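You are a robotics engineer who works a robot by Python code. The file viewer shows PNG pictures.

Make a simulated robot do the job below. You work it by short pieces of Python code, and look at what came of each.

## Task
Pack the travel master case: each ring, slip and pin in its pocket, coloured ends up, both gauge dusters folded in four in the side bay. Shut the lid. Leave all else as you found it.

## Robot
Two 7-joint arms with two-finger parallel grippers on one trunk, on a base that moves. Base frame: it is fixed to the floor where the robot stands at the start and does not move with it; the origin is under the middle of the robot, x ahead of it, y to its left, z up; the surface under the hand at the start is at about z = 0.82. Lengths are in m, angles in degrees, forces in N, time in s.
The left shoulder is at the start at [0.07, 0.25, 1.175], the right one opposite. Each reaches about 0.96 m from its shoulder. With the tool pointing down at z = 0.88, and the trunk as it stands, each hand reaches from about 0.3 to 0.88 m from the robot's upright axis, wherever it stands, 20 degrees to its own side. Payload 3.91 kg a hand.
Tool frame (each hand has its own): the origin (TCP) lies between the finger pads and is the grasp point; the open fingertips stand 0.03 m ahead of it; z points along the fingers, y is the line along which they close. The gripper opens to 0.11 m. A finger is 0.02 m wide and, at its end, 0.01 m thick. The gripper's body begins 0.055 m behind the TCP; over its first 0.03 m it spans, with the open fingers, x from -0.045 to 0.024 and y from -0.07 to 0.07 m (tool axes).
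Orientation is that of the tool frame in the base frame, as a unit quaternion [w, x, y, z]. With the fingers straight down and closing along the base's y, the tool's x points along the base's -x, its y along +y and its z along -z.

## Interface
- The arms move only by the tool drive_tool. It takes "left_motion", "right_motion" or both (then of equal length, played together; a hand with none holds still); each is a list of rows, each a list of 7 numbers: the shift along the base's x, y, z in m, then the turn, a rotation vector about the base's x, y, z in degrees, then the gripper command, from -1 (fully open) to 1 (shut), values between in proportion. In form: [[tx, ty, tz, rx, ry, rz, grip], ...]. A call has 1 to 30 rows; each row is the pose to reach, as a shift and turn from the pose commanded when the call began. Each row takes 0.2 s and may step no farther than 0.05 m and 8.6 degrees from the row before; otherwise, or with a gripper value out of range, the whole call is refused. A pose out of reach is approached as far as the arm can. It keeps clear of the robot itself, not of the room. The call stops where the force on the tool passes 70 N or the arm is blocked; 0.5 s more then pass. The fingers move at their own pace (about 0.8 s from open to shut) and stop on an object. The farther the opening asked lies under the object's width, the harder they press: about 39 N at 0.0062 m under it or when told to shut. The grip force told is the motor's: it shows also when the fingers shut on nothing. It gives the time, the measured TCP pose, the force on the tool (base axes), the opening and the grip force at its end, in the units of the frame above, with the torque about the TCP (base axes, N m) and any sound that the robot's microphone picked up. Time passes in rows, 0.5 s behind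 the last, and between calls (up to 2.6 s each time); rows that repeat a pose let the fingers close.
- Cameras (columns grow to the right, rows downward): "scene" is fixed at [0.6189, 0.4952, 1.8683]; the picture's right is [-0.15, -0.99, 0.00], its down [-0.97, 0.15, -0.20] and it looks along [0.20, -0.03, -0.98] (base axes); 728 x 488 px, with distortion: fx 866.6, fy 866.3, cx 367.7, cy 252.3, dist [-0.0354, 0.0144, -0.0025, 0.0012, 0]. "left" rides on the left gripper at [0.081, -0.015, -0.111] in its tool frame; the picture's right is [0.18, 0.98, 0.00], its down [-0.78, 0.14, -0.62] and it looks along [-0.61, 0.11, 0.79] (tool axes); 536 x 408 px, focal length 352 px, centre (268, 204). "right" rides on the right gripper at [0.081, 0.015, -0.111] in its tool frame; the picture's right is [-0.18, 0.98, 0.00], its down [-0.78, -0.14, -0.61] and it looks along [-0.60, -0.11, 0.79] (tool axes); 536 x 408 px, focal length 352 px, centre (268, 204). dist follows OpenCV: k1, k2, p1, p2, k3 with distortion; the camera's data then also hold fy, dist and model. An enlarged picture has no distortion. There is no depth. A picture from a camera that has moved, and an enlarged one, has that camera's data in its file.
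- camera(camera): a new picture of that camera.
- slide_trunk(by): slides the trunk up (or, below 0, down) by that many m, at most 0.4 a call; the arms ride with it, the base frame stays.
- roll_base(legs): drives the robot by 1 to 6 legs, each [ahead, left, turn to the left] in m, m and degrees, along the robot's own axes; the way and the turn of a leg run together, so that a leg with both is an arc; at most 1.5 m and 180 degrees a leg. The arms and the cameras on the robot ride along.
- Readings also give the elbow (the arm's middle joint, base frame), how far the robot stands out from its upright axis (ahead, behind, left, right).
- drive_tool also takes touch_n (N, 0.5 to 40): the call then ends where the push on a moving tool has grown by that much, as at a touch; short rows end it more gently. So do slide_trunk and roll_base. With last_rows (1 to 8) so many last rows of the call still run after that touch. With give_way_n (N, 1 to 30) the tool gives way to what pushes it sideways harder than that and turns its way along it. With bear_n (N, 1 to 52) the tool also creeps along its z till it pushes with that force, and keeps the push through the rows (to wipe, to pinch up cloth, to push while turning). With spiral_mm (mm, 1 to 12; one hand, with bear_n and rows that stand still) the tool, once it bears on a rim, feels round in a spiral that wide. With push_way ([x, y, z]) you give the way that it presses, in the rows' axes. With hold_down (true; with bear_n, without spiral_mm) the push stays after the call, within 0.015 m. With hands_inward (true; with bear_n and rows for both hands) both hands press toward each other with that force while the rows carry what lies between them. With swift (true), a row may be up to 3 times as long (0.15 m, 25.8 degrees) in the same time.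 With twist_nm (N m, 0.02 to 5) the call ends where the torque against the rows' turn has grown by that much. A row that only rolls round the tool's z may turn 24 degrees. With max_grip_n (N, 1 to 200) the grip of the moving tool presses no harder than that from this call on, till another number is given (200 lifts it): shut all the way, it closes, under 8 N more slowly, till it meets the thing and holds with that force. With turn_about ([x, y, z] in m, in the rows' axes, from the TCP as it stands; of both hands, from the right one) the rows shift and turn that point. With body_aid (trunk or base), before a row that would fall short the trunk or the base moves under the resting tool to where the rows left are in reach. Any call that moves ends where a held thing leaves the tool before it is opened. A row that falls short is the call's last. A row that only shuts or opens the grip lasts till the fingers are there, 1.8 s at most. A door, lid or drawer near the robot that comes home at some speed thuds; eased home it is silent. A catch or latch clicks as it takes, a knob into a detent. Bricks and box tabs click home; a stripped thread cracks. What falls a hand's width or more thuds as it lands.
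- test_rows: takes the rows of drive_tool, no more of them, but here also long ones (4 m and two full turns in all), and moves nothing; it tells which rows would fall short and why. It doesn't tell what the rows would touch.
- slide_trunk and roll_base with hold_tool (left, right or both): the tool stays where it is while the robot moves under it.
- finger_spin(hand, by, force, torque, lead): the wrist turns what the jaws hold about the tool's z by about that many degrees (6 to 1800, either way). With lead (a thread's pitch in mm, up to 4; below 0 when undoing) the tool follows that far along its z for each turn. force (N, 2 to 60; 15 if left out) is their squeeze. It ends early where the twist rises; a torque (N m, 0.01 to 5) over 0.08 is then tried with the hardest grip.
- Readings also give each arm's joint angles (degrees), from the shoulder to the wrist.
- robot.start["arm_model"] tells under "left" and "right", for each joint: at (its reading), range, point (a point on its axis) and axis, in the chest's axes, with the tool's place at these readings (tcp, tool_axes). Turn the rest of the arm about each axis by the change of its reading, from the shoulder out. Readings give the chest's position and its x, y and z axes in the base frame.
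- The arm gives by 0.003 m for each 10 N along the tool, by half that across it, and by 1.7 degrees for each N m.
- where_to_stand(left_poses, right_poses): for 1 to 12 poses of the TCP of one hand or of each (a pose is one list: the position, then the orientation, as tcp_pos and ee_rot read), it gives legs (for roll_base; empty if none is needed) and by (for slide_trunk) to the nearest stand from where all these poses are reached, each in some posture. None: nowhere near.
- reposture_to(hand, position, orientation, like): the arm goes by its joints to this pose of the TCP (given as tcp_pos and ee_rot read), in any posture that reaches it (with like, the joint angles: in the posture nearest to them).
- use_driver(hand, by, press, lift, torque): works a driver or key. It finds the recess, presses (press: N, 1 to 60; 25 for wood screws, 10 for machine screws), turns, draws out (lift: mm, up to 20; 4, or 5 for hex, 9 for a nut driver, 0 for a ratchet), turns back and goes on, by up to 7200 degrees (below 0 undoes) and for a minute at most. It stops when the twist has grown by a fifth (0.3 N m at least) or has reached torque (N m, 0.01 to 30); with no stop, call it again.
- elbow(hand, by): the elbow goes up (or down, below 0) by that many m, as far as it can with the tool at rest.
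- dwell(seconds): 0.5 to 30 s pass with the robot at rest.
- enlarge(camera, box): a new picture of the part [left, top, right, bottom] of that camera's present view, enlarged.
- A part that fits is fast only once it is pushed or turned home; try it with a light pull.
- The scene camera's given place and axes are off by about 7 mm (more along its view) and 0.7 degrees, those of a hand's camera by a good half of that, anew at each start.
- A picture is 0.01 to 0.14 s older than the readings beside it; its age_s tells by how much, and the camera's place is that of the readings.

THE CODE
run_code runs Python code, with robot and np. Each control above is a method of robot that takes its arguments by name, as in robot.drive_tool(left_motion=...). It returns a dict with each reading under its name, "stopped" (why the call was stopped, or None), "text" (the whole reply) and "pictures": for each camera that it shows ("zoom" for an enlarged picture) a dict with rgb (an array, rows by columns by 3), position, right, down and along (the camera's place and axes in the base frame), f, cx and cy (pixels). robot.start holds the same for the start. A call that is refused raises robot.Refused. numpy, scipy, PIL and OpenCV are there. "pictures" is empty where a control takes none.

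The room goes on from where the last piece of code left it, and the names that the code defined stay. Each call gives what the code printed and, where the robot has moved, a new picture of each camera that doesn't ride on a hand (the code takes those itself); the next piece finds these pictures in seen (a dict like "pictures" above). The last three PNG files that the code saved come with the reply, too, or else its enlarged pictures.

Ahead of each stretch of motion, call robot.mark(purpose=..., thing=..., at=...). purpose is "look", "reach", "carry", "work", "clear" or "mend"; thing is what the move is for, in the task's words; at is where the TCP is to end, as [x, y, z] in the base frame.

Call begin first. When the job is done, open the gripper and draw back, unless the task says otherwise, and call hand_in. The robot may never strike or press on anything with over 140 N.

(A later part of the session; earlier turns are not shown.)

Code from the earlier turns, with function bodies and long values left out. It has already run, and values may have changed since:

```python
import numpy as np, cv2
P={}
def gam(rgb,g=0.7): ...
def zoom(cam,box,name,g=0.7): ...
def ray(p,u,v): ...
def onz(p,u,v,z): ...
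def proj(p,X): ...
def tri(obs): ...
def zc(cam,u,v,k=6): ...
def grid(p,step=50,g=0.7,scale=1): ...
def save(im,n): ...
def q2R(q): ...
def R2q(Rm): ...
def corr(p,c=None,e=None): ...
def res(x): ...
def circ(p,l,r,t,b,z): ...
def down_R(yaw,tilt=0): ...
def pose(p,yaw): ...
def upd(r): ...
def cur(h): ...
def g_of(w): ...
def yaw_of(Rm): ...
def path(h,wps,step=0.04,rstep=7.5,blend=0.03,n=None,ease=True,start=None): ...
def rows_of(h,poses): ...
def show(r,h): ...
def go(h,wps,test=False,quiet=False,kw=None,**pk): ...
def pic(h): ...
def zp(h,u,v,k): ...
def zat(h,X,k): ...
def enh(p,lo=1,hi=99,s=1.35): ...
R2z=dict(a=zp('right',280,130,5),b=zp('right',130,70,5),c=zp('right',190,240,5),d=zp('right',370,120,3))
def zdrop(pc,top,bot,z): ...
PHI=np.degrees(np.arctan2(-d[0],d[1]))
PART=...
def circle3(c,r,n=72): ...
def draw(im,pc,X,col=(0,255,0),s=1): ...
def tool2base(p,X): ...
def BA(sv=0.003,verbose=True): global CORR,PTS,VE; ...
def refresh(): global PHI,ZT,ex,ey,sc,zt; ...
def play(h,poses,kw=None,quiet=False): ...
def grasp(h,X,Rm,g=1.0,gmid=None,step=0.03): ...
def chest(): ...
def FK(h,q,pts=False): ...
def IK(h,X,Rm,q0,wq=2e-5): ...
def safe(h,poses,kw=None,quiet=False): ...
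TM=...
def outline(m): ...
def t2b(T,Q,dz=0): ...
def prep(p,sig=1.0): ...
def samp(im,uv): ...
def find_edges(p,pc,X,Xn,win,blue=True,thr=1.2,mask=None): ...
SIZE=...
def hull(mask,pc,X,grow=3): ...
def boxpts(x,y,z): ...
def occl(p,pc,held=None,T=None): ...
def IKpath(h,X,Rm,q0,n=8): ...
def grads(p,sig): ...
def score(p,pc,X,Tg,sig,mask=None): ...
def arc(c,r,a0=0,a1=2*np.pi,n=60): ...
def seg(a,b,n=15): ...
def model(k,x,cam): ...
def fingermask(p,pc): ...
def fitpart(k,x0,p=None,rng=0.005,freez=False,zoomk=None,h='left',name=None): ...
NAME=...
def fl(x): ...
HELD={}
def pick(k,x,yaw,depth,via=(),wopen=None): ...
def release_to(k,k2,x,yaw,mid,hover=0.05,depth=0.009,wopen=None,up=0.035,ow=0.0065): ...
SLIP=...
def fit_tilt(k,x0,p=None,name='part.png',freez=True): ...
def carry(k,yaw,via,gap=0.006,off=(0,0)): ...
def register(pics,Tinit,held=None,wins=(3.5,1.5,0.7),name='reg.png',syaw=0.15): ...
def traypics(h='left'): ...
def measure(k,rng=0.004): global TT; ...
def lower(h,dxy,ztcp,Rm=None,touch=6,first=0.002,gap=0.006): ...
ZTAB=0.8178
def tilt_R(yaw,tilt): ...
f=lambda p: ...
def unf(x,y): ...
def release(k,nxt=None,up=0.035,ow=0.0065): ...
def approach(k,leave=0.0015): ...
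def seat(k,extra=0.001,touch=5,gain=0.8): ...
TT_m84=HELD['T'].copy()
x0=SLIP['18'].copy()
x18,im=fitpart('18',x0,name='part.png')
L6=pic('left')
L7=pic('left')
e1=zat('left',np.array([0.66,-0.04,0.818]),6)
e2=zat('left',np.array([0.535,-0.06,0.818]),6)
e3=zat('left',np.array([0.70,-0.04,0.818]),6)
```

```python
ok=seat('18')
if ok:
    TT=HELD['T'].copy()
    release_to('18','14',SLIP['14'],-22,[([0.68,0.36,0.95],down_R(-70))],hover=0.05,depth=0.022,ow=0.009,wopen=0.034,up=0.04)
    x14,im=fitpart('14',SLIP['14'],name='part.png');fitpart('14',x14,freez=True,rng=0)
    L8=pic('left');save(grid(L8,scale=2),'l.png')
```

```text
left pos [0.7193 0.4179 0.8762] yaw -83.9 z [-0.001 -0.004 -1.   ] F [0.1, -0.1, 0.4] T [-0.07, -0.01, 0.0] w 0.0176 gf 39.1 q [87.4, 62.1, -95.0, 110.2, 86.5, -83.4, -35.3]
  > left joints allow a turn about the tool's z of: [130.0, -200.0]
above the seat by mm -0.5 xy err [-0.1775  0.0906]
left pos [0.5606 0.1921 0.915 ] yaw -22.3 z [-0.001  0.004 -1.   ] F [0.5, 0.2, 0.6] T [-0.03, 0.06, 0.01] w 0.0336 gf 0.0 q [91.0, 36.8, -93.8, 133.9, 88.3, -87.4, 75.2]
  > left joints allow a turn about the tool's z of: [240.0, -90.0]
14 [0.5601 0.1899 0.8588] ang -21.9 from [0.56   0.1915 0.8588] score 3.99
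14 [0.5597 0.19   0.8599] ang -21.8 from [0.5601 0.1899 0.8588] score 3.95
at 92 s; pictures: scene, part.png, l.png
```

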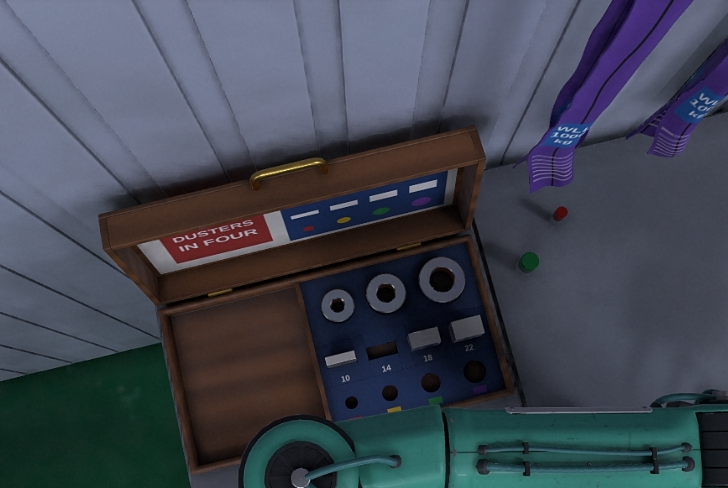

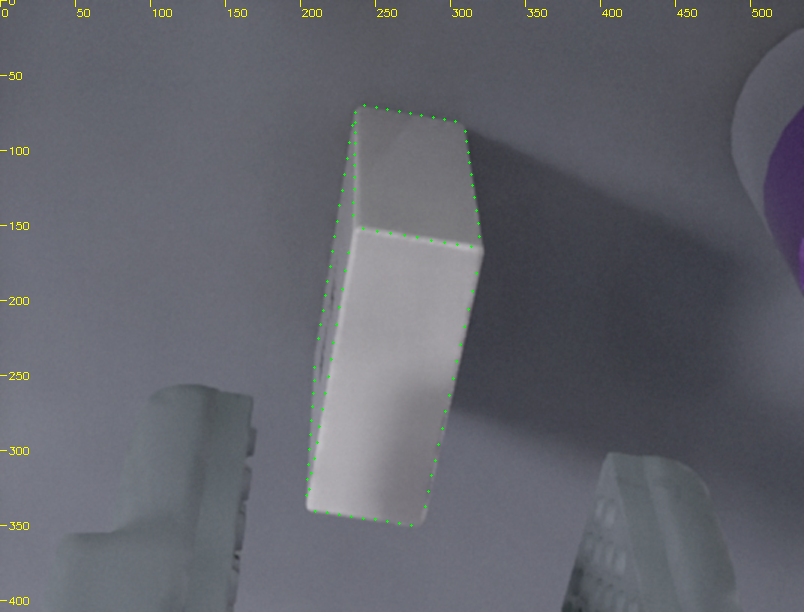

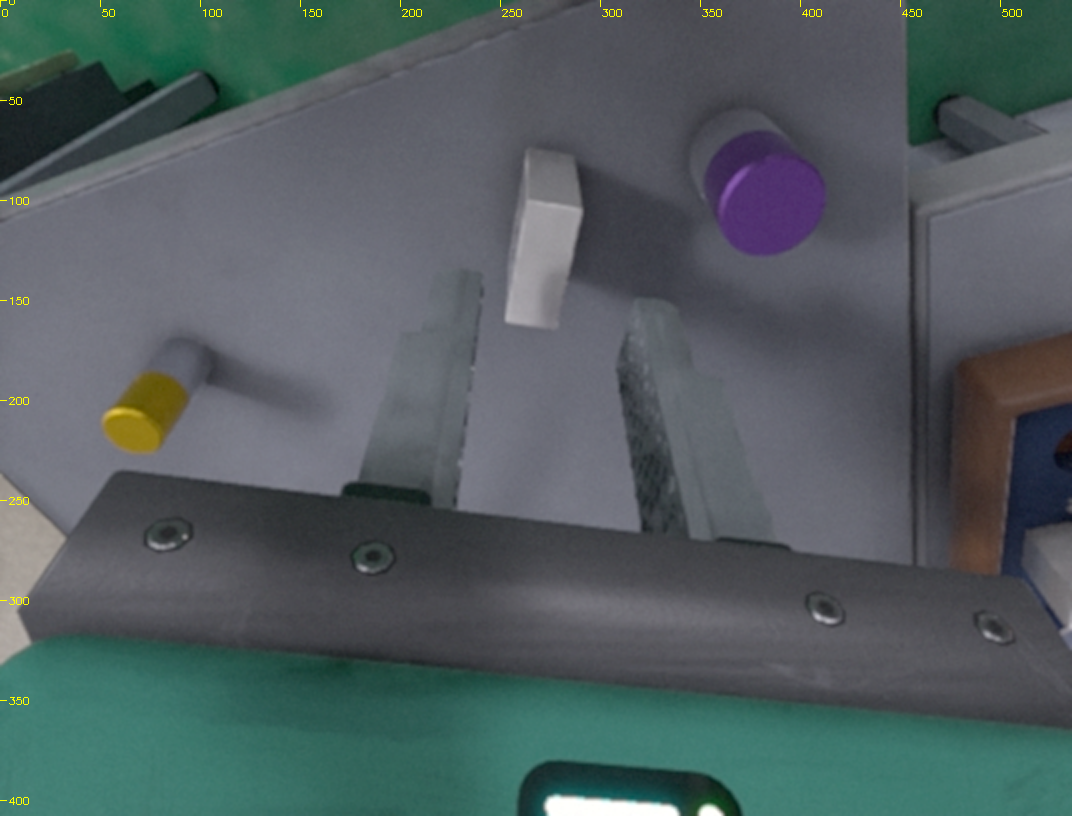

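```python
for k in('purple','yellow','green','red'): PART[k][2]=ZTAB+0.044
xp,i1=fitpart('purple',PART['purple']);fitpart('purple',xp,freez=True,rng=0);xy,i2=fitpart('yellow',PART['yellow']);save(np.hstack([i1,i2]),'pins.png')
pick('14',x14,np.degrees(x14[3]),0.022)
carry('14',-83.9,lambda p0,R0,H,Rm:[(p0+[0,0,0.075],R0,1,0.03),(H+[-0.03,-0.05,0.06],down_R(-80),1),(H+[0,0,0.045],Rm,1)],gap=0.006)
measure('14')
```

```text
purple [0.5552 0.2481 0.8618]  from [0.5561 0.2491 0.8618] score 2.46
purple [0.5549 0.2479 0.8627]  from [0.5552 0.2481 0.8618] score 2.55
yellow [0.5859 0.0579 0.8618]  from [0.584  0.0588 0.8618] score 3.75
left pos [0.5598 0.1897 0.8672] yaw -21.6 z [ 0.  0. -1.] F [0.6, -0.3, 0.3] T [-0.01, 0.07, 0.02] w 0.0132 gf 39.5 q [85.9, 36.3, -97.7, 133.1, 80.4, -84.9, 76.1]
  > left joints allow a turn about the tool's z of: [250.0, -100.0]
left pos [0.7143 0.4678 0.8957] yaw -84.0 z [-0.004  0.004 -1.   ] F [0.3, 0.3, -1.0] T [-0.04, 0.04, 0.0] w 0.0132 gf 38.7 q [87.9, 67.6, -92.4, 109.4, 87.8, -86.3, -41.8]
  > left joints allow a turn about the tool's z of: [130.0, -210.0]
14 [0.7144 0.4676 0.8873] ang -83.9 from [0.7143 0.4678 0.8873] score 2.49
14 [0.7142 0.4681 0.8883] ang -83.9 from [0.7144 0.4676 0.8873] score 2.73
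tray [0.7876 0.3848 0.8399] phi 6.13 n 108 med 0.29 sd mm [0.04 0.07 0.1 ]
pocket [0.7141 0.4686 0.8399] shift mm [-0.28  0.97] gap mm 6.4 dyaw 0.03
at 98 s; pictures: scene, pins.png, reg.png, part.png
```

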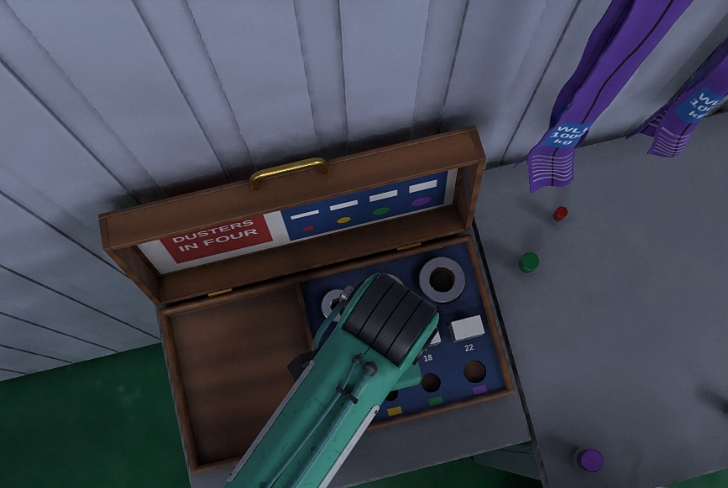

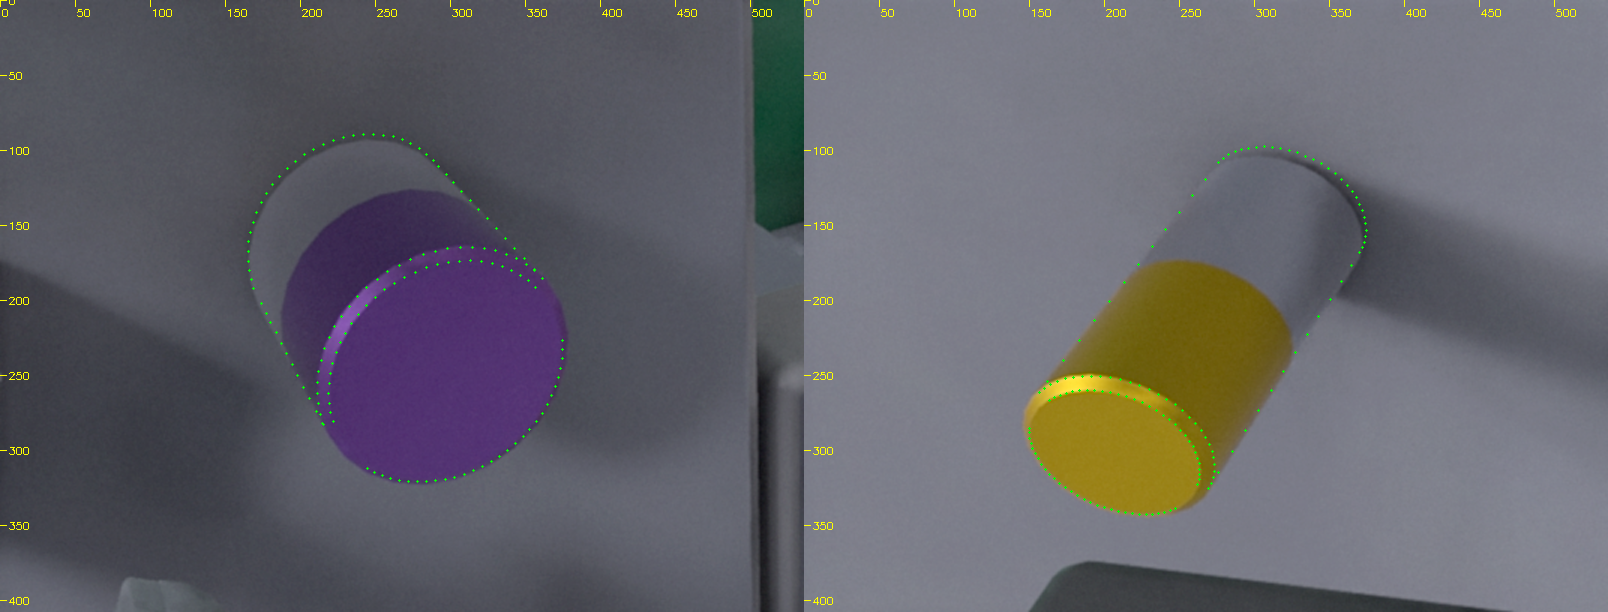

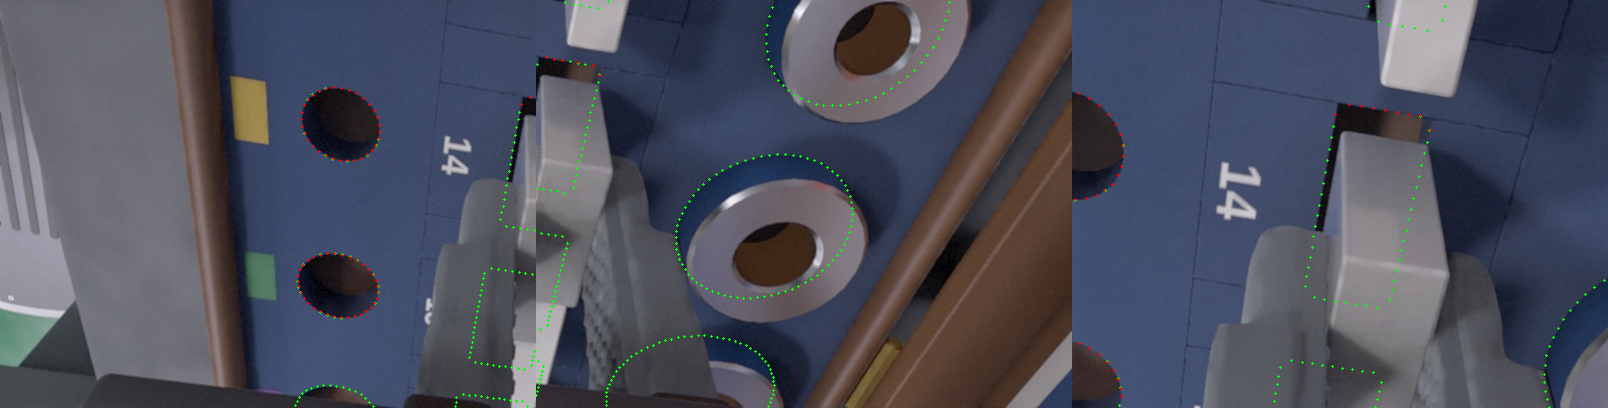

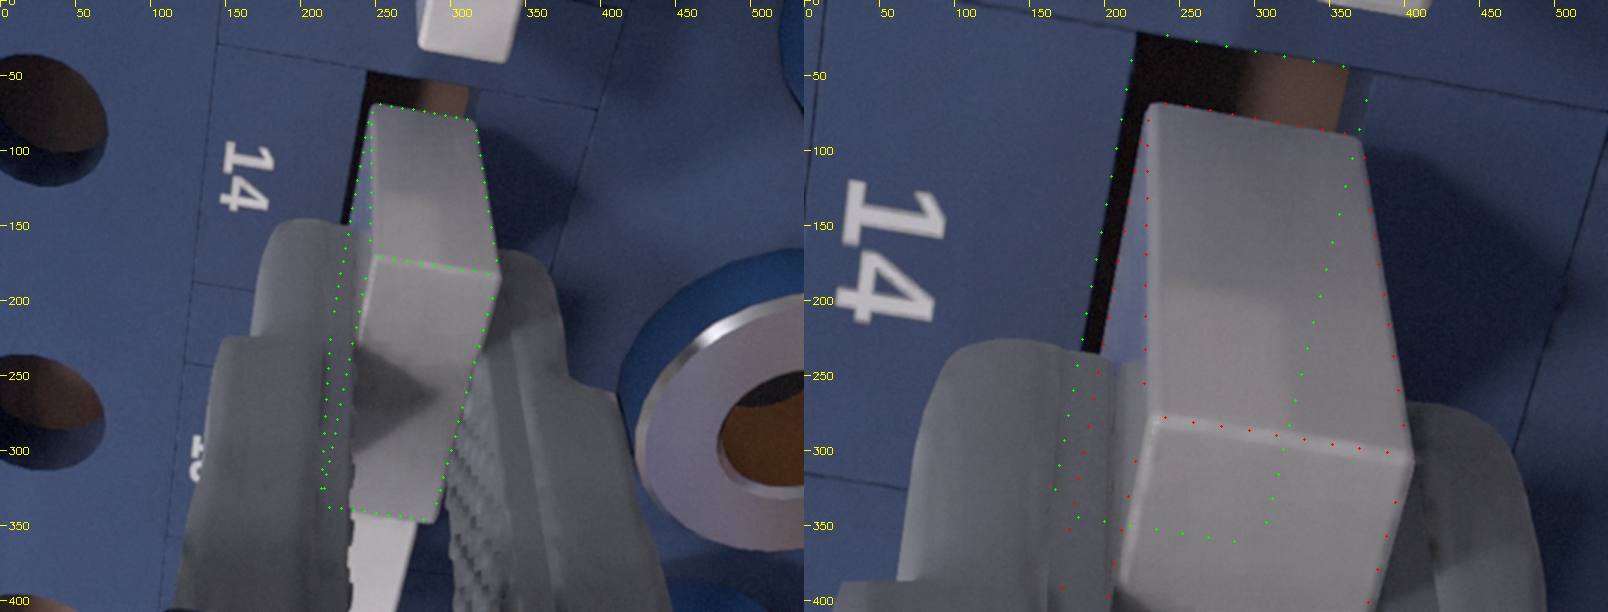

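```python
HELD['d']=HELD['d']*0.7
approach('14')
ok=np.abs(HELD['d']).max()<0.0015 and seat('14')
for k in('purple','yellow','green','red'): SIZE[k]=('c',TM[k][3]-0.00085,0.044)
if ok:
    release_to('14','purple',xp,PHI,[([0.66,0.40,0.955],down_R(-55))],hover=0.045,depth=0.02,ow=0.009,wopen=0.046,up=0.04)
    xp,im=fitpart('purple',xp,name='part.png');fitpart('purple',xp,freez=True,rng=0)
```

```text
left pos [0.7146 0.4684 0.8908] yaw -84.0 z [-0.006  0.003 -1.   ] F [0.4, 0.3, -1.1] T [-0.04, 0.05, 0.0] w 0.0132 gf 39.1 q [87.4, 67.6, -92.5, 109.2, 87.4, -85.8, -41.9]
  > left joints allow a turn about the tool's z of: [130.0, -210.0]
14 [0.7146 0.4684 0.8824] ang -84.0 from [0.7146 0.4684 0.8824] score 2.60
14 [0.7144 0.4689 0.8835] ang -83.9 from [0.7146 0.4684 0.8824] score 2.61
tray [0.7877 0.385  0.8397] phi 6.18 n 93 med 0.27 sd mm [0.04 0.08 0.12]
pocket [0.7142 0.4687 0.8397] shift mm [-0.45  0.37] gap mm 1.7 dyaw 0.21
left pos [0.7136 0.4693 0.8776] yaw -84.0 z [-0.003  0.006 -1.   ] F [0.2, 0.3, 1.6] T [0.03, 0.03, 0.01] w 0.0132 gf 39.3 q [86.0, 67.5, -92.9, 109.1, 86.3, -84.5, -41.9]
  > left joints allow a turn about the tool's z of: [130.0, -210.0]
above the seat by mm -0.3 xy err [-0.6384  0.6069]
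left pos [0.5551 0.2479 0.9161] yaw 5.6 z [ 0.004  0.008 -1.   ] F [0.5, 0.2, 0.1] T [-0.03, 0.06, -0.01] w 0.0442 gf 0.2 q [89.3, 47.2, -92.2, 138.3, 87.3, -88.9, 97.0]
  > left joints allow a turn about the tool's z of: [270.0, -70.0]
purple [0.5554 0.2493 0.8618]  from [0.5552 0.2481 0.8618] score 2.45
purple [0.5544 0.249  0.8642]  from [0.5554 0.2493 0.8618] score 2.55
at 104 s; pictures: scene, reg.png, part.png
```

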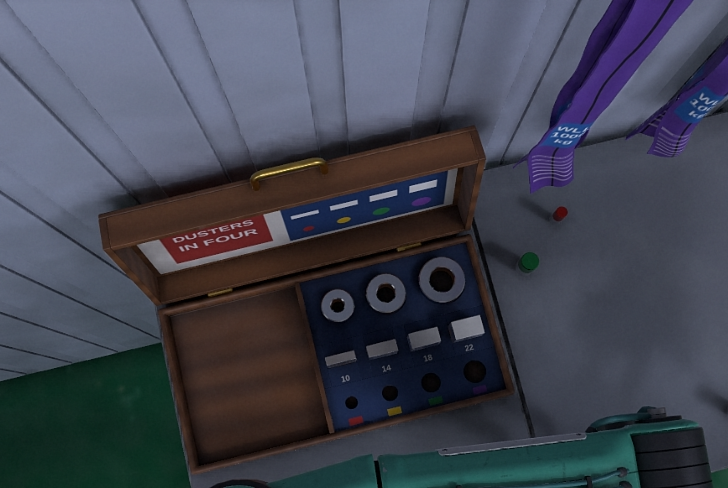

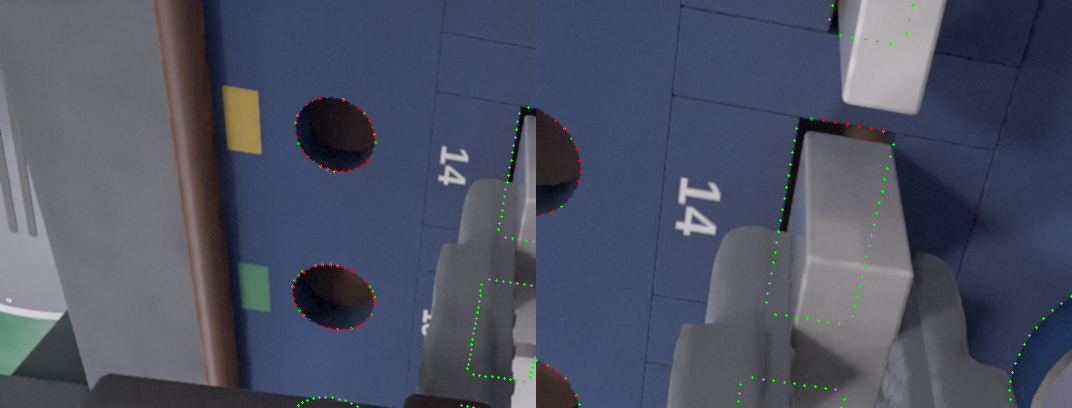

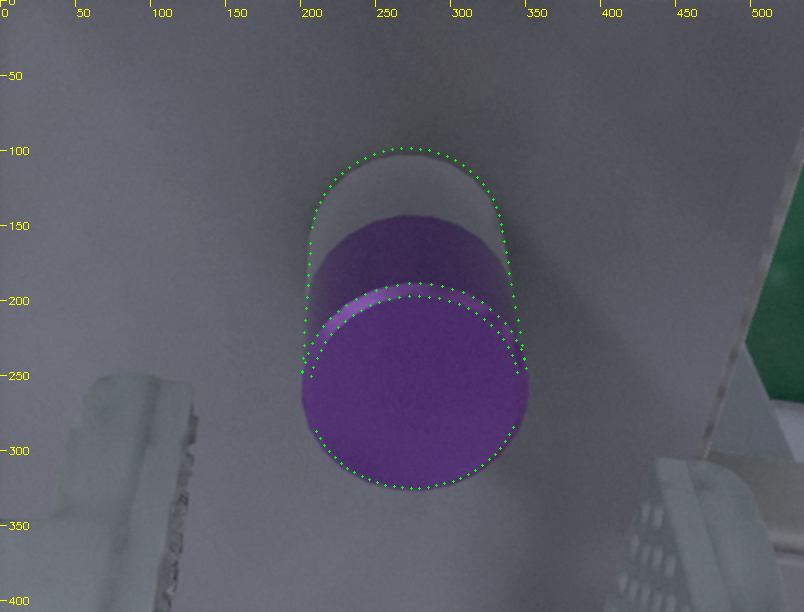

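```python
pz=zat('left',xp-[0,0,.02],4)
for hh in(0.040,0.041,0.042,0.043,0.044):
    for rr in(0.01265,0.0128):
        SIZE['purple']=('c',rr,hh);print(hh,rr,end=' ');fitpart('purple',[xp[0],xp[1],ZTAB+hh],p=pz,rng=0.0015)
```

```text
0.04 0.01265 purple [0.5567 0.25   0.8578]  from [0.5554 0.2493 0.8578] score 1.83
0.04 0.0128 purple [0.557  0.2501 0.8578]  from [0.5554 0.2493 0.8578] score 1.96
0.041 0.01265 purple [0.5563 0.2499 0.8588]  from [0.5554 0.2493 0.8588] score 2.02
0.041 0.0128 purple [0.5565 0.2499 0.8588]  from [0.5554 0.2493 0.8588] score 2.17
0.042 0.01265 purple [0.5561 0.2496 0.8598]  from [0.5554 0.2493 0.8598] score 2.29
0.042 0.0128 purple [0.5562 0.2496 0.8598]  from [0.5554 0.2493 0.8598] score 2.53
0.043 0.01265 purple [0.5559 0.2494 0.8608]  from [0.5554 0.2493 0.8608] score 2.18
0.043 0.0128 purple [0.556  0.2495 0.8608]  from [0.5554 0.2493 0.8608] score 2.38
0.044 0.01265 purple [0.5553 0.2493 0.8618]  from [0.5554 0.2493 0.8618] score 2.22
0.044 0.0128 purple [0.5554 0.2494 0.8618]  from [0.5554 0.2493 0.8618] score 2.33
at 104 s; pictures: 406_zoom.png
```

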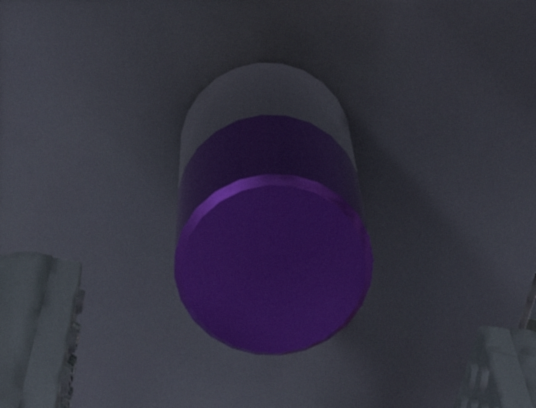

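```python
for k in('purple','yellow','green','red'): SIZE[k]=('c',TM[k][3]-0.0007,0.042);PART[k][2]=ZTAB+0.042
TT=np.array([0.7886,0.3874,0.8394,np.radians(6.15)])
pick('purple',[0.5562,0.2496,ZTAB+0.042],PHI,0.019)
carry('purple',PHI,lambda p0,R0,H,Rm:[(p0+[0,0,0.055],R0,1,0.03),(H+[-0.025,-0.025,0.04],Rm,1)],gap=0.006)
measure('purple')
```

```text
left pos [0.5568 0.2491 0.8712] yaw 6.1 z [-0.002 -0.006 -1.   ] F [-0.2, -0.4, 1.6] T [-0.07, 0.04, -0.01] w 0.0246 gf 39.0 q [85.3, 47.6, -96.6, 137.2, 80.3, -85.2, 96.5]
  > left joints allow a turn about the tool's z of: [270.0, -80.0]
left pos [0.6748 0.3656 0.8984] yaw 5.5 z [ 0.008 -0.002 -1.   ] F [0.2, -0.1, -0.8] T [0.0, 0.02, 0.01] w 0.0246 gf 39.0 q [88.2, 60.5, -92.8, 120.1, 86.6, -86.3, 65.6]
  > left joints allow a turn about the tool's z of: [230.0, -100.0]
purple [0.6741 0.3656 0.887 ]  from [0.6748 0.3656 0.887 ] score 3.51
purple [0.6739 0.3656 0.8874]  from [0.6741 0.3656 0.887 ] score 3.43
tray [0.7892 0.3872 0.8394] phi 6.17 n 85 med 0.19 sd mm [0.07 0.11 0.1 ]
pocket [0.6759 0.365  0.8394] shift mm [ 1.75 -0.66] gap mm 5.6
at 108 s; pictures: scene, reg.png, part.png
```

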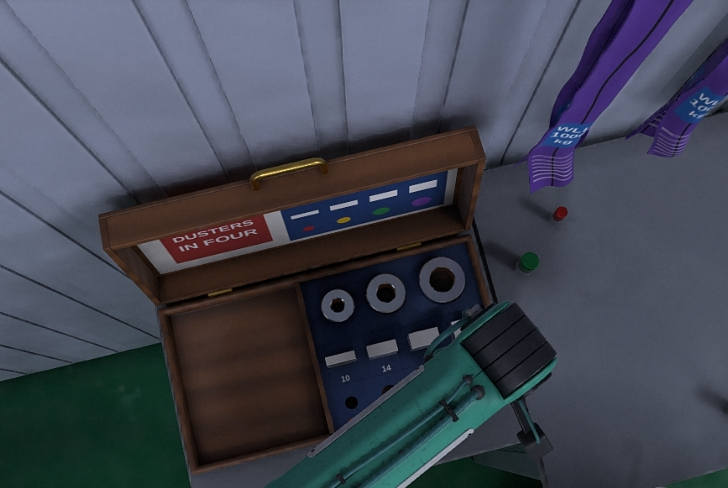

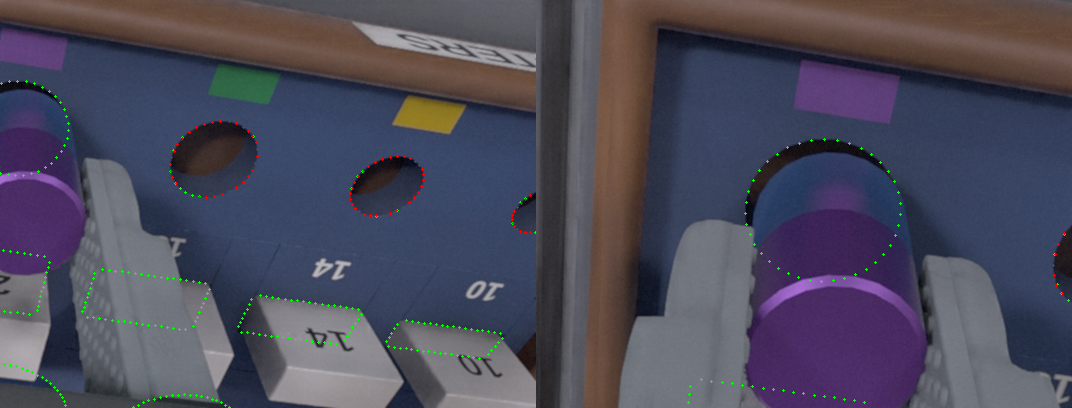

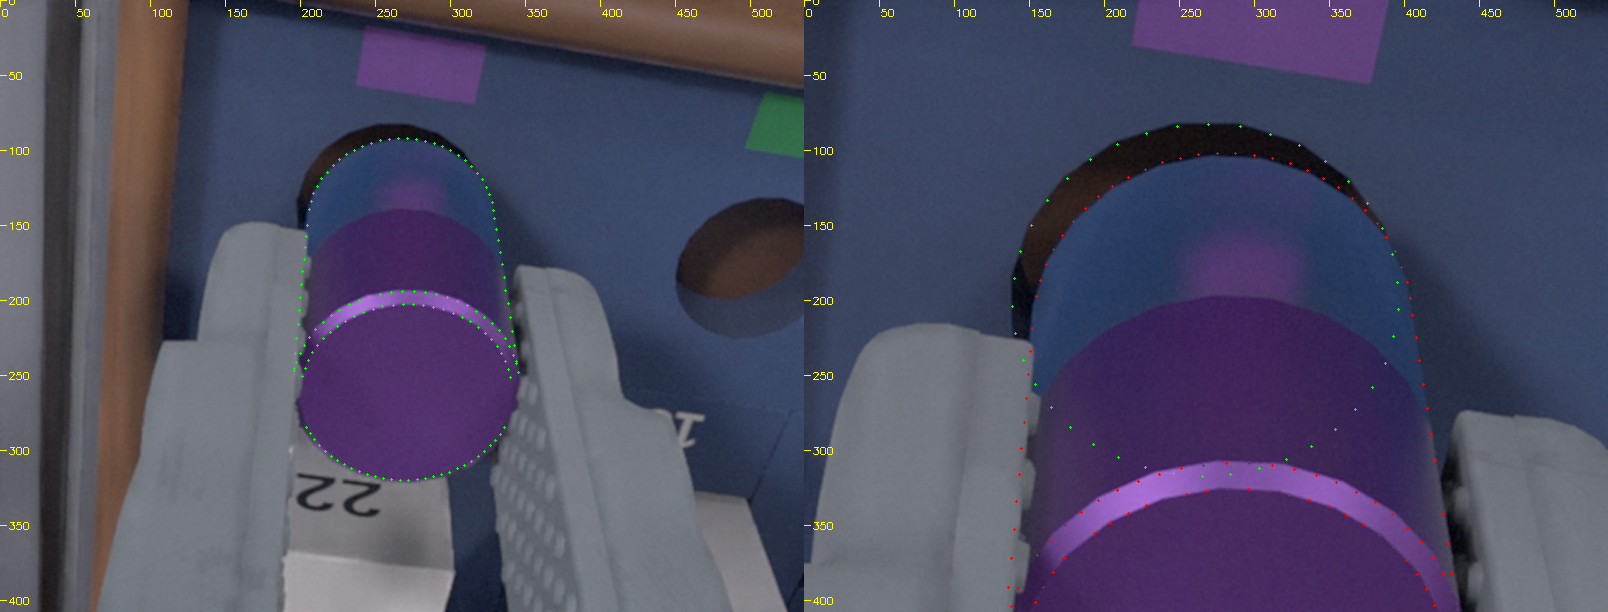

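```python
TT=HELD['T'].copy()
HELD['d']=HELD['d']*0.9
approach('purple')
ok=np.abs(HELD['d']).max()<0.0015 and seat('purple')
save(grid(zp('left',268,150,3),scale=1.5),'z.png')
for tg,yaw,tl in[([0.68,0.40,1.02],0,45),([0.70,0.38,1.02],-5,45),([0.70,0.38,1.0],-5,40)]:
    go('left',[(cur('left')[0]+[0,0,.04],None),(tg,tilt_R(yaw,tl))],test=True)
```

```text
left pos [0.677  0.3657 0.8941] yaw 5.6 z [ 0.008 -0.004 -1.   ] F [0.2, 0.4, -1.0] T [-0.06, 0.03, 0.0] w 0.0246 gf 38.9 q [87.8, 60.3, -92.9, 119.7, 86.2, -85.9, 65.4]
  > left joints allow a turn about the tool's z of: [230.0, -100.0]
purple [0.6762 0.3657 0.8827]  from [0.677  0.3657 0.8827] score 3.54
purple [0.6761 0.3656 0.8829]  from [0.6762 0.3657 0.8827] score 3.50
tray [0.7893 0.3874 0.8393] phi 6.17 n 71 med 0.15 sd mm [0.08 0.13 0.12]
pocket [0.6759 0.3651 0.8393] shift mm [-0.26 -0.57] gap mm 1.4 
left pos [0.6767 0.3647 0.8814] yaw 5.5 z [ 0.008 -0.004 -1.   ] F [1.0, -1.1, 2.6] T [-0.1, 0.09, 0.02] w 0.0246 gf 39.3 q [86.5, 60.0, -93.4, 119.5, 84.9, -84.8, 65.5]
  > left joints allow a turn about the tool's z of: [230.0, -100.0]
above the seat by mm -0.1 xy err [-0.0895 -0.5441]
9 every row is in reach
9 every row is in reach
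8 every row is in reach
at 110 s; pictures: scene, reg.png, part.png, z.png
```

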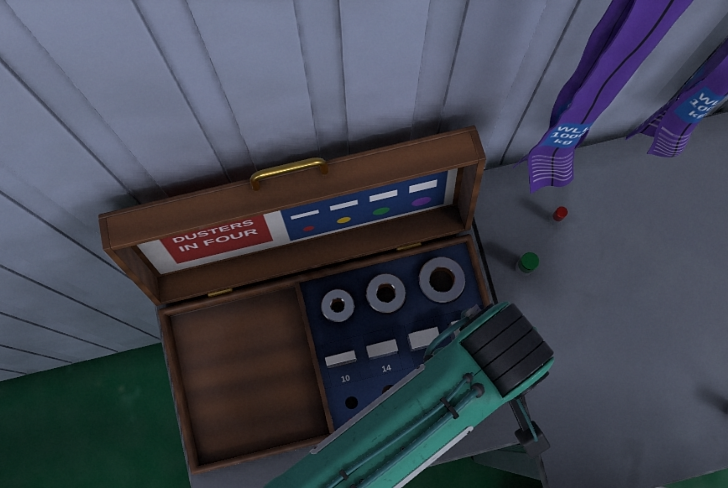

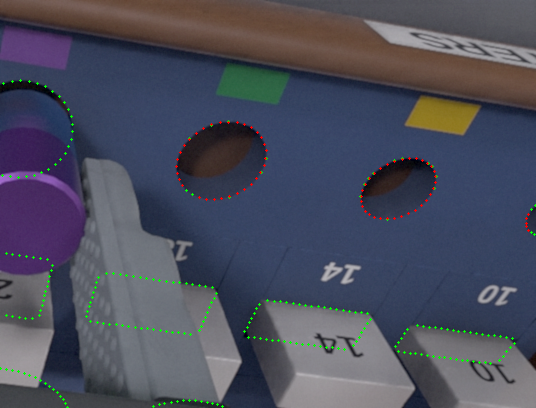

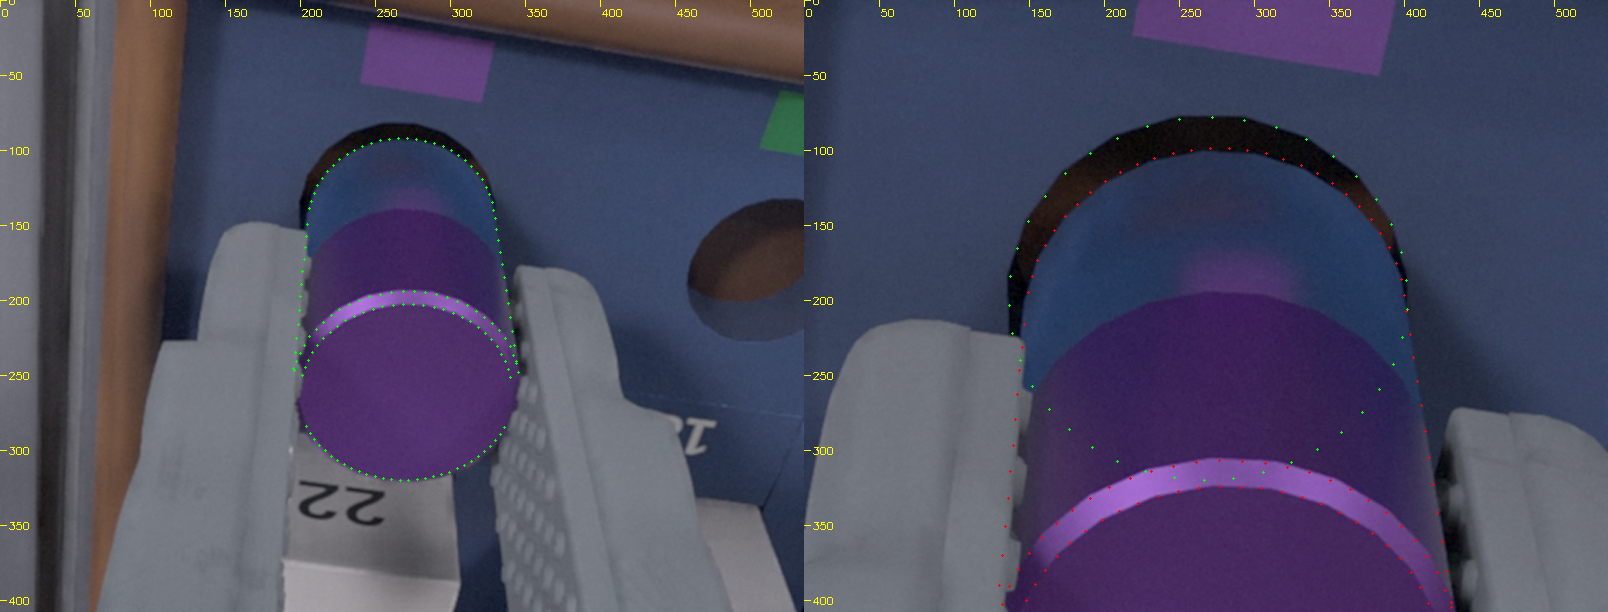

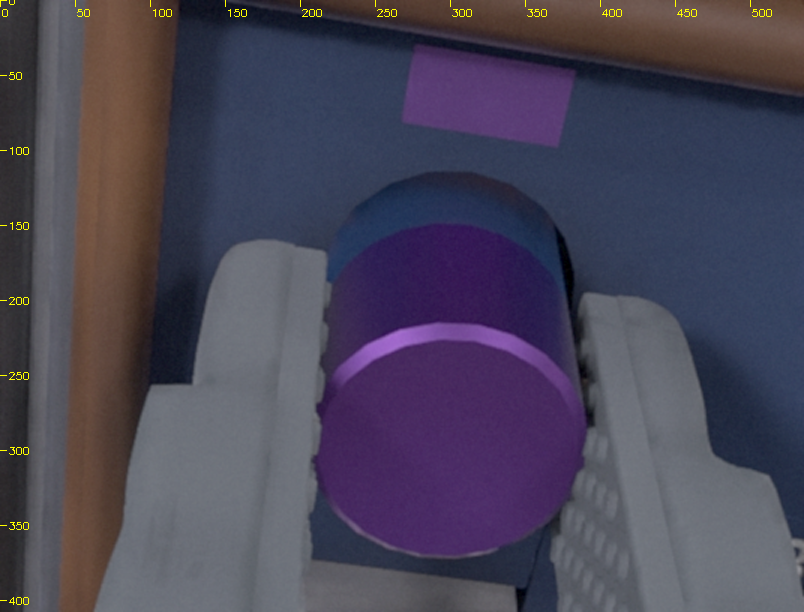

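```python
first,w0=release('purple',up=0.04,ow=0.008)
tg=np.array([0.67,0.43,1.03])
ps=first+path('left',[w0,(tg,tilt_R(4,48),g_of(0.034))])
robot.mark(purpose='look',thing='lid card and sling over the red pin',at=fl(tg))
r=safe('left',ps)
L9=pic('left');save(cv2.resize(gam(L9['rgb'])[::-1,::-1],None,fx=2,fy=2,interpolation=cv2.INTER_CUBIC),'l.png')
```

```text
left pos [0.6695 0.4299 1.0288] yaw 4.3 z [ 0.736  0.057 -0.674] F [0.1, 0.4, 0.3] T [-0.05, 0.04, -0.04] w 0.0337 gf 0.0 q [93.9, 81.9, -85.7, 142.2, 52.8, -75.1, 69.3]
  > left joints allow a turn about the tool's z of: [240.0, -100.0]
at 114 s; pictures: scene, l.png
```

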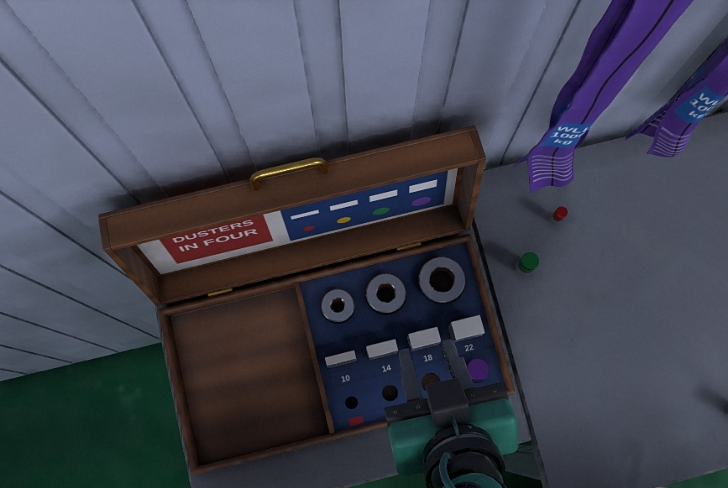

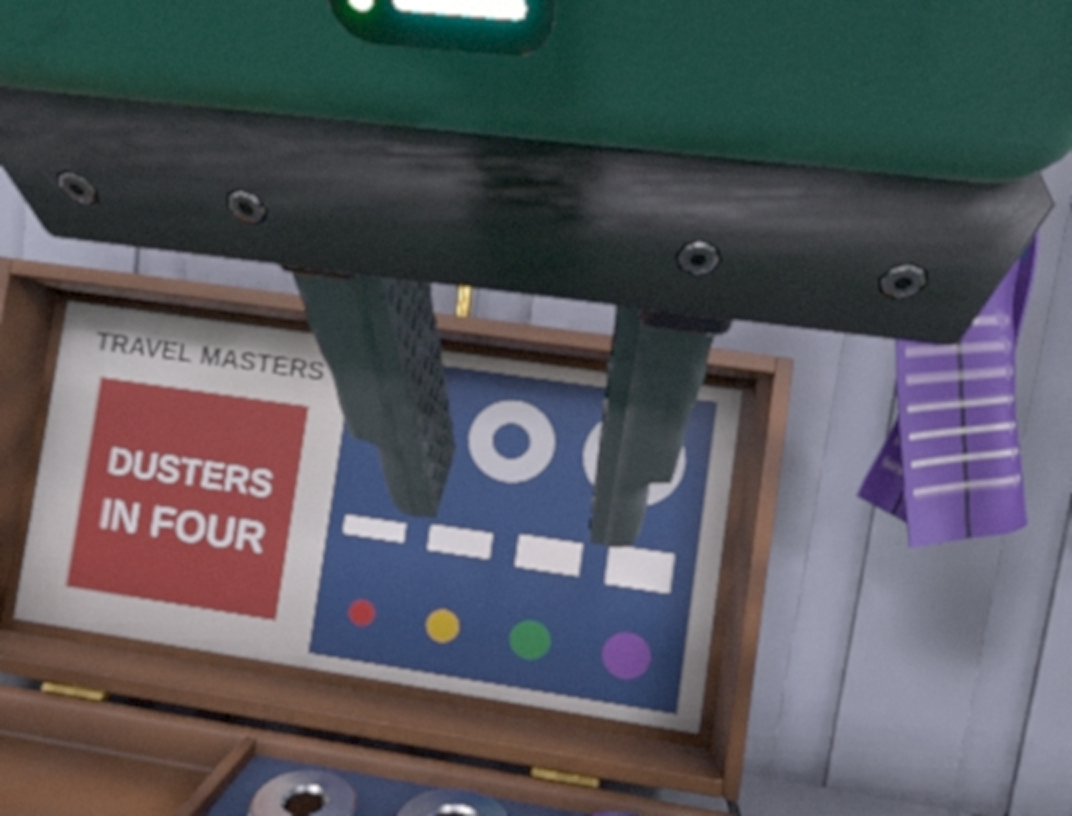

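```python
pl=corr(L9);ps_=corr(P['scene']);uf=lambda x,y:(536-x/2,408-y/2)
print('sling',tri([(ps_,531,192),(pl,*uf(910,548))]),tri([(ps_,572,183),(pl,*uf(1027,527))]))
print('lid TR',tri([(ps_,486,160),(pl,*uf(792,358))]),'lid TL',tri([(ps_,104,250),(pl,*uf(-2,258))]))
print('lid BR',tri([(ps_,471,229),(pl,*uf(738,797))]))
print('hinges',tri([(ps_,410,246),(pl,*uf(566,776))]),tri([(ps_,220,292),(pl,*uf(73,690))]))
h1=zp('left',300,250,5);h2=zp('scene',290,175,6)
save(np.hstack([cv2.resize(grid(h1),(637,485)),grid(h2)]),'z.png')
cz=zp('left',440,160,3);print('card red',cz['rgb'][150:170,150:170].mean((0,1)))
print('cloth red',R2z['d']['rgb'][130:180,150:230].mean((0,1)),'table',R2z['d']['rgb'][20:60,250:300].mean((0,1)))
```

```text
sling (array([0.8509, 0.2911, 0.9795]), [np.float64(0.00245488688068755), np.float64(0.0024548868806876494)]) (array([0.8503, 0.2497, 0.9961]), [np.float64(0.002135565833387658), np.float64(0.0021355658333876916)])
lid TR (array([0.8708, 0.3468, 1.0528]), [np.float64(0.0026512205194319663), np.float64(0.0026512205194320344)]) lid TL (array([0.8317, 0.7315, 1.0516]), [np.float64(0.0027099110230877975), np.float64(0.002709911023087876)])
lid BR (array([0.8463, 0.3435, 0.8576]), [np.float64(0.002780813950699819), np.float64(0.0027808139506997794)])
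hinges (array([0.8361, 0.4193, 0.855 ]), [np.float64(0.002551949498449183), np.float64(0.002551949498449292)]) (array([0.8115, 0.6524, 0.8552]), [np.float64(0.002503010809120437), np.float64(0.002503010809120466)])
card red [136.6     80.5675  83.985 ]
cloth red [86.5465 32.525  33.2385] table [68.8885 67.524  75.315 ]
at 114 s; pictures: z.png
```

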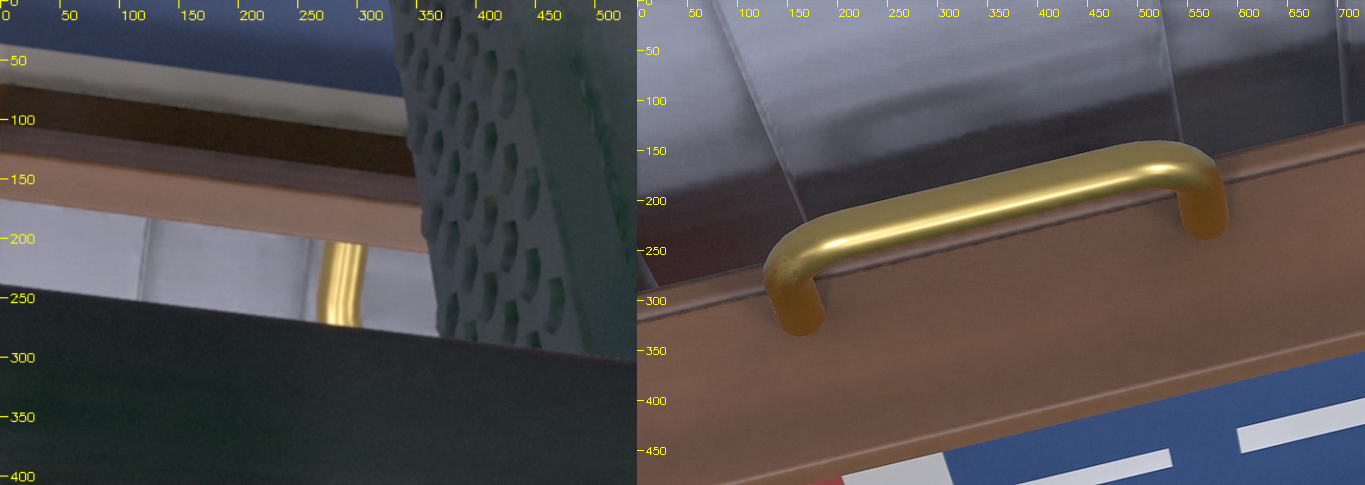

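```python
def grip_pose(x,Rm,down=0.009,along=0.018): return np.array([x[0],x[1],x[2]-down])-along*Rm[:,2]
Rt=tilt_R(PHI,40);xr=np.array([0.8492,0.230,ZTAB+0.042])
G=grip_pose(xr,Rt);H=G-0.065*Rt[:,2];print(G,H)
robot.mark(purpose='reach',thing='red pin',at=fl(G))
r=safe('left',path('left',[([0.74,0.28,0.96],Rt,g_of(0.034)),(H,Rt,g_of(0.034),0.03)]))
xr,im=fitpart('red',xr,name='part.png');fitpart('red',xr,freez=True,rng=0)
L10=pic('left');save(grid(L10,scale=2),'l.png')
```

```text
[0.8377 0.2289 0.8646] [0.7961 0.2247 0.9144]
left pos [0.7961 0.2243 0.9141] yaw 5.6 z [ 0.642  0.065 -0.764] F [0.1, 0.4, 0.6] T [-0.04, 0.07, -0.03] w 0.0337 gf 0.0 q [84.7, 38.4, -93.8, 116.3, 42.7, -82.8, 88.3]
  > left joints allow a turn about the tool's z of: [290.0, -160.0]
red [0.8545 0.2331 0.8598]  from [0.8492 0.23   0.8598] score 1.67
red [0.8458 0.2311 0.8663]  from [0.8545 0.2331 0.8598] score 2.85
at 116 s; pictures: scene, part.png, l.png
```

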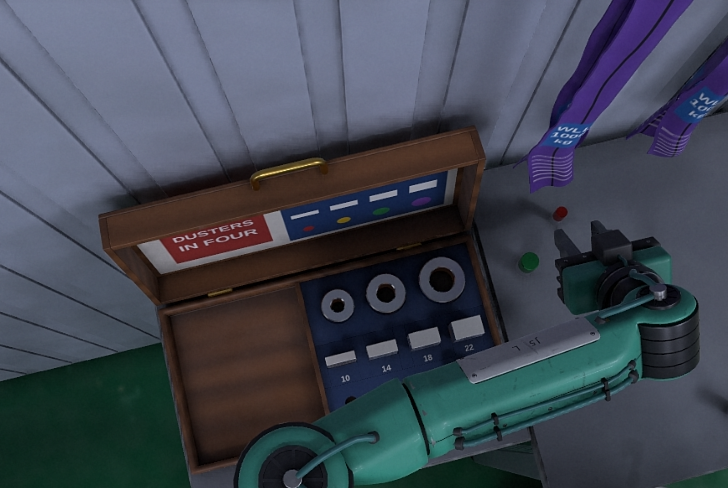

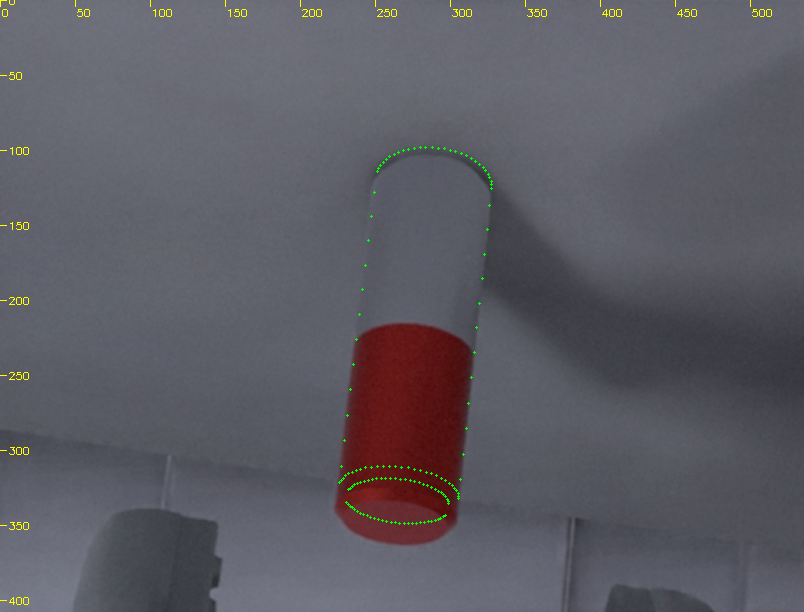

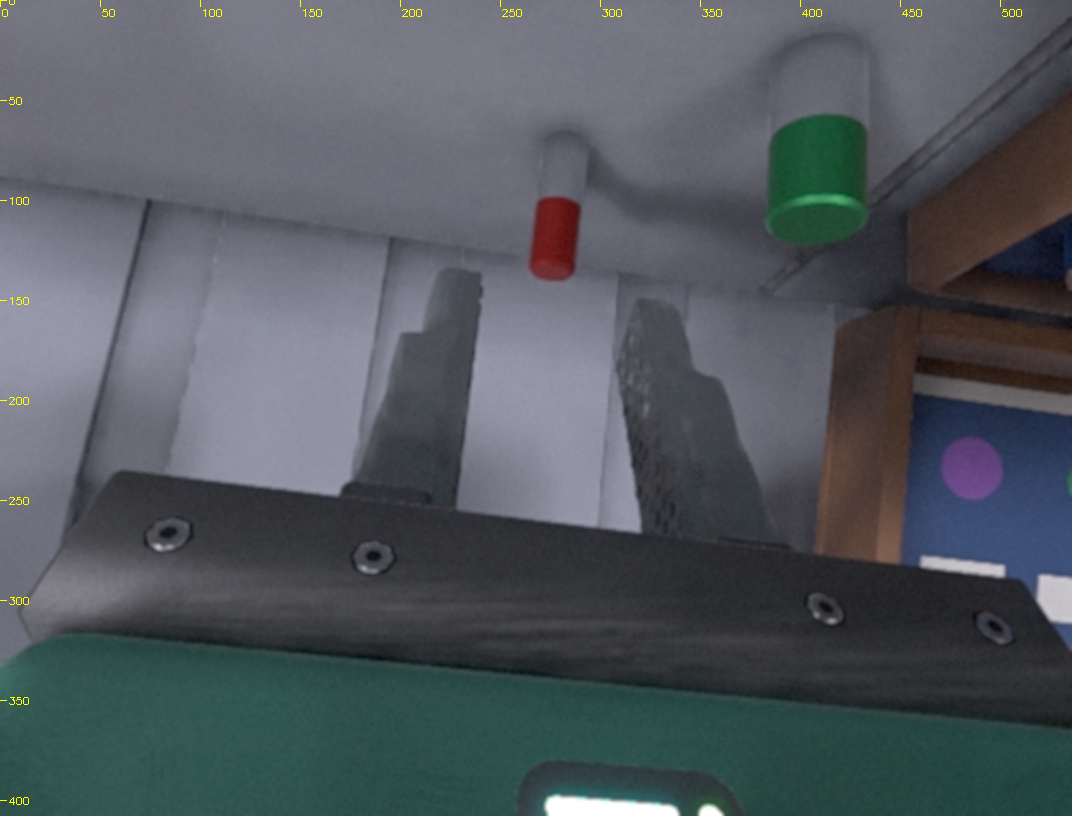

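```python
pz=zat('left',xr-[0,0,.02],4);pg=zat('left',PART['green']-[0,0,.018],3)
for hh in(0.042,0.043,0.044,0.045):
    SIZE['red']=('c',0.0069,hh);print(hh,end=' ');x_,im=fitpart('red',[0.848,0.2315,0.8645],p=pz,rng=0.004,freez=True)
    SIZE['green']=('c',0.0109,hh);print(hh,end=' ');x_,im2=fitpart('green',[0.795,0.280,0.8645],p=pg,rng=0.004,freez=True)
    if hh==0.043: save(np.hstack([im,im2]),'part.png')
```

```text
0.042 red [0.8494 0.2319 0.8647]  from [0.848  0.2315 0.8645] score 2.98
0.042 green [0.7956 0.2799 0.8642]  from [0.795  0.28   0.8645] score 2.88
0.043 red [0.8493 0.2318 0.8648]  from [0.848  0.2315 0.8645] score 2.91
0.043 green [0.7956 0.28   0.8642]  from [0.795  0.28   0.8645] score 2.75
0.044 red [0.8525 0.2326 0.8633]  from [0.848  0.2315 0.8645] score 2.96
0.044 green [0.7976 0.2814 0.8628]  from [0.795  0.28   0.8645] score 2.73
0.045 red [0.8557 0.2332 0.862 ]  from [0.848  0.2315 0.8645] score 2.84
0.045 green [0.7993 0.2826 0.8617]  from [0.795  0.28   0.8645] score 2.61
at 116 s; pictures: part.png
```

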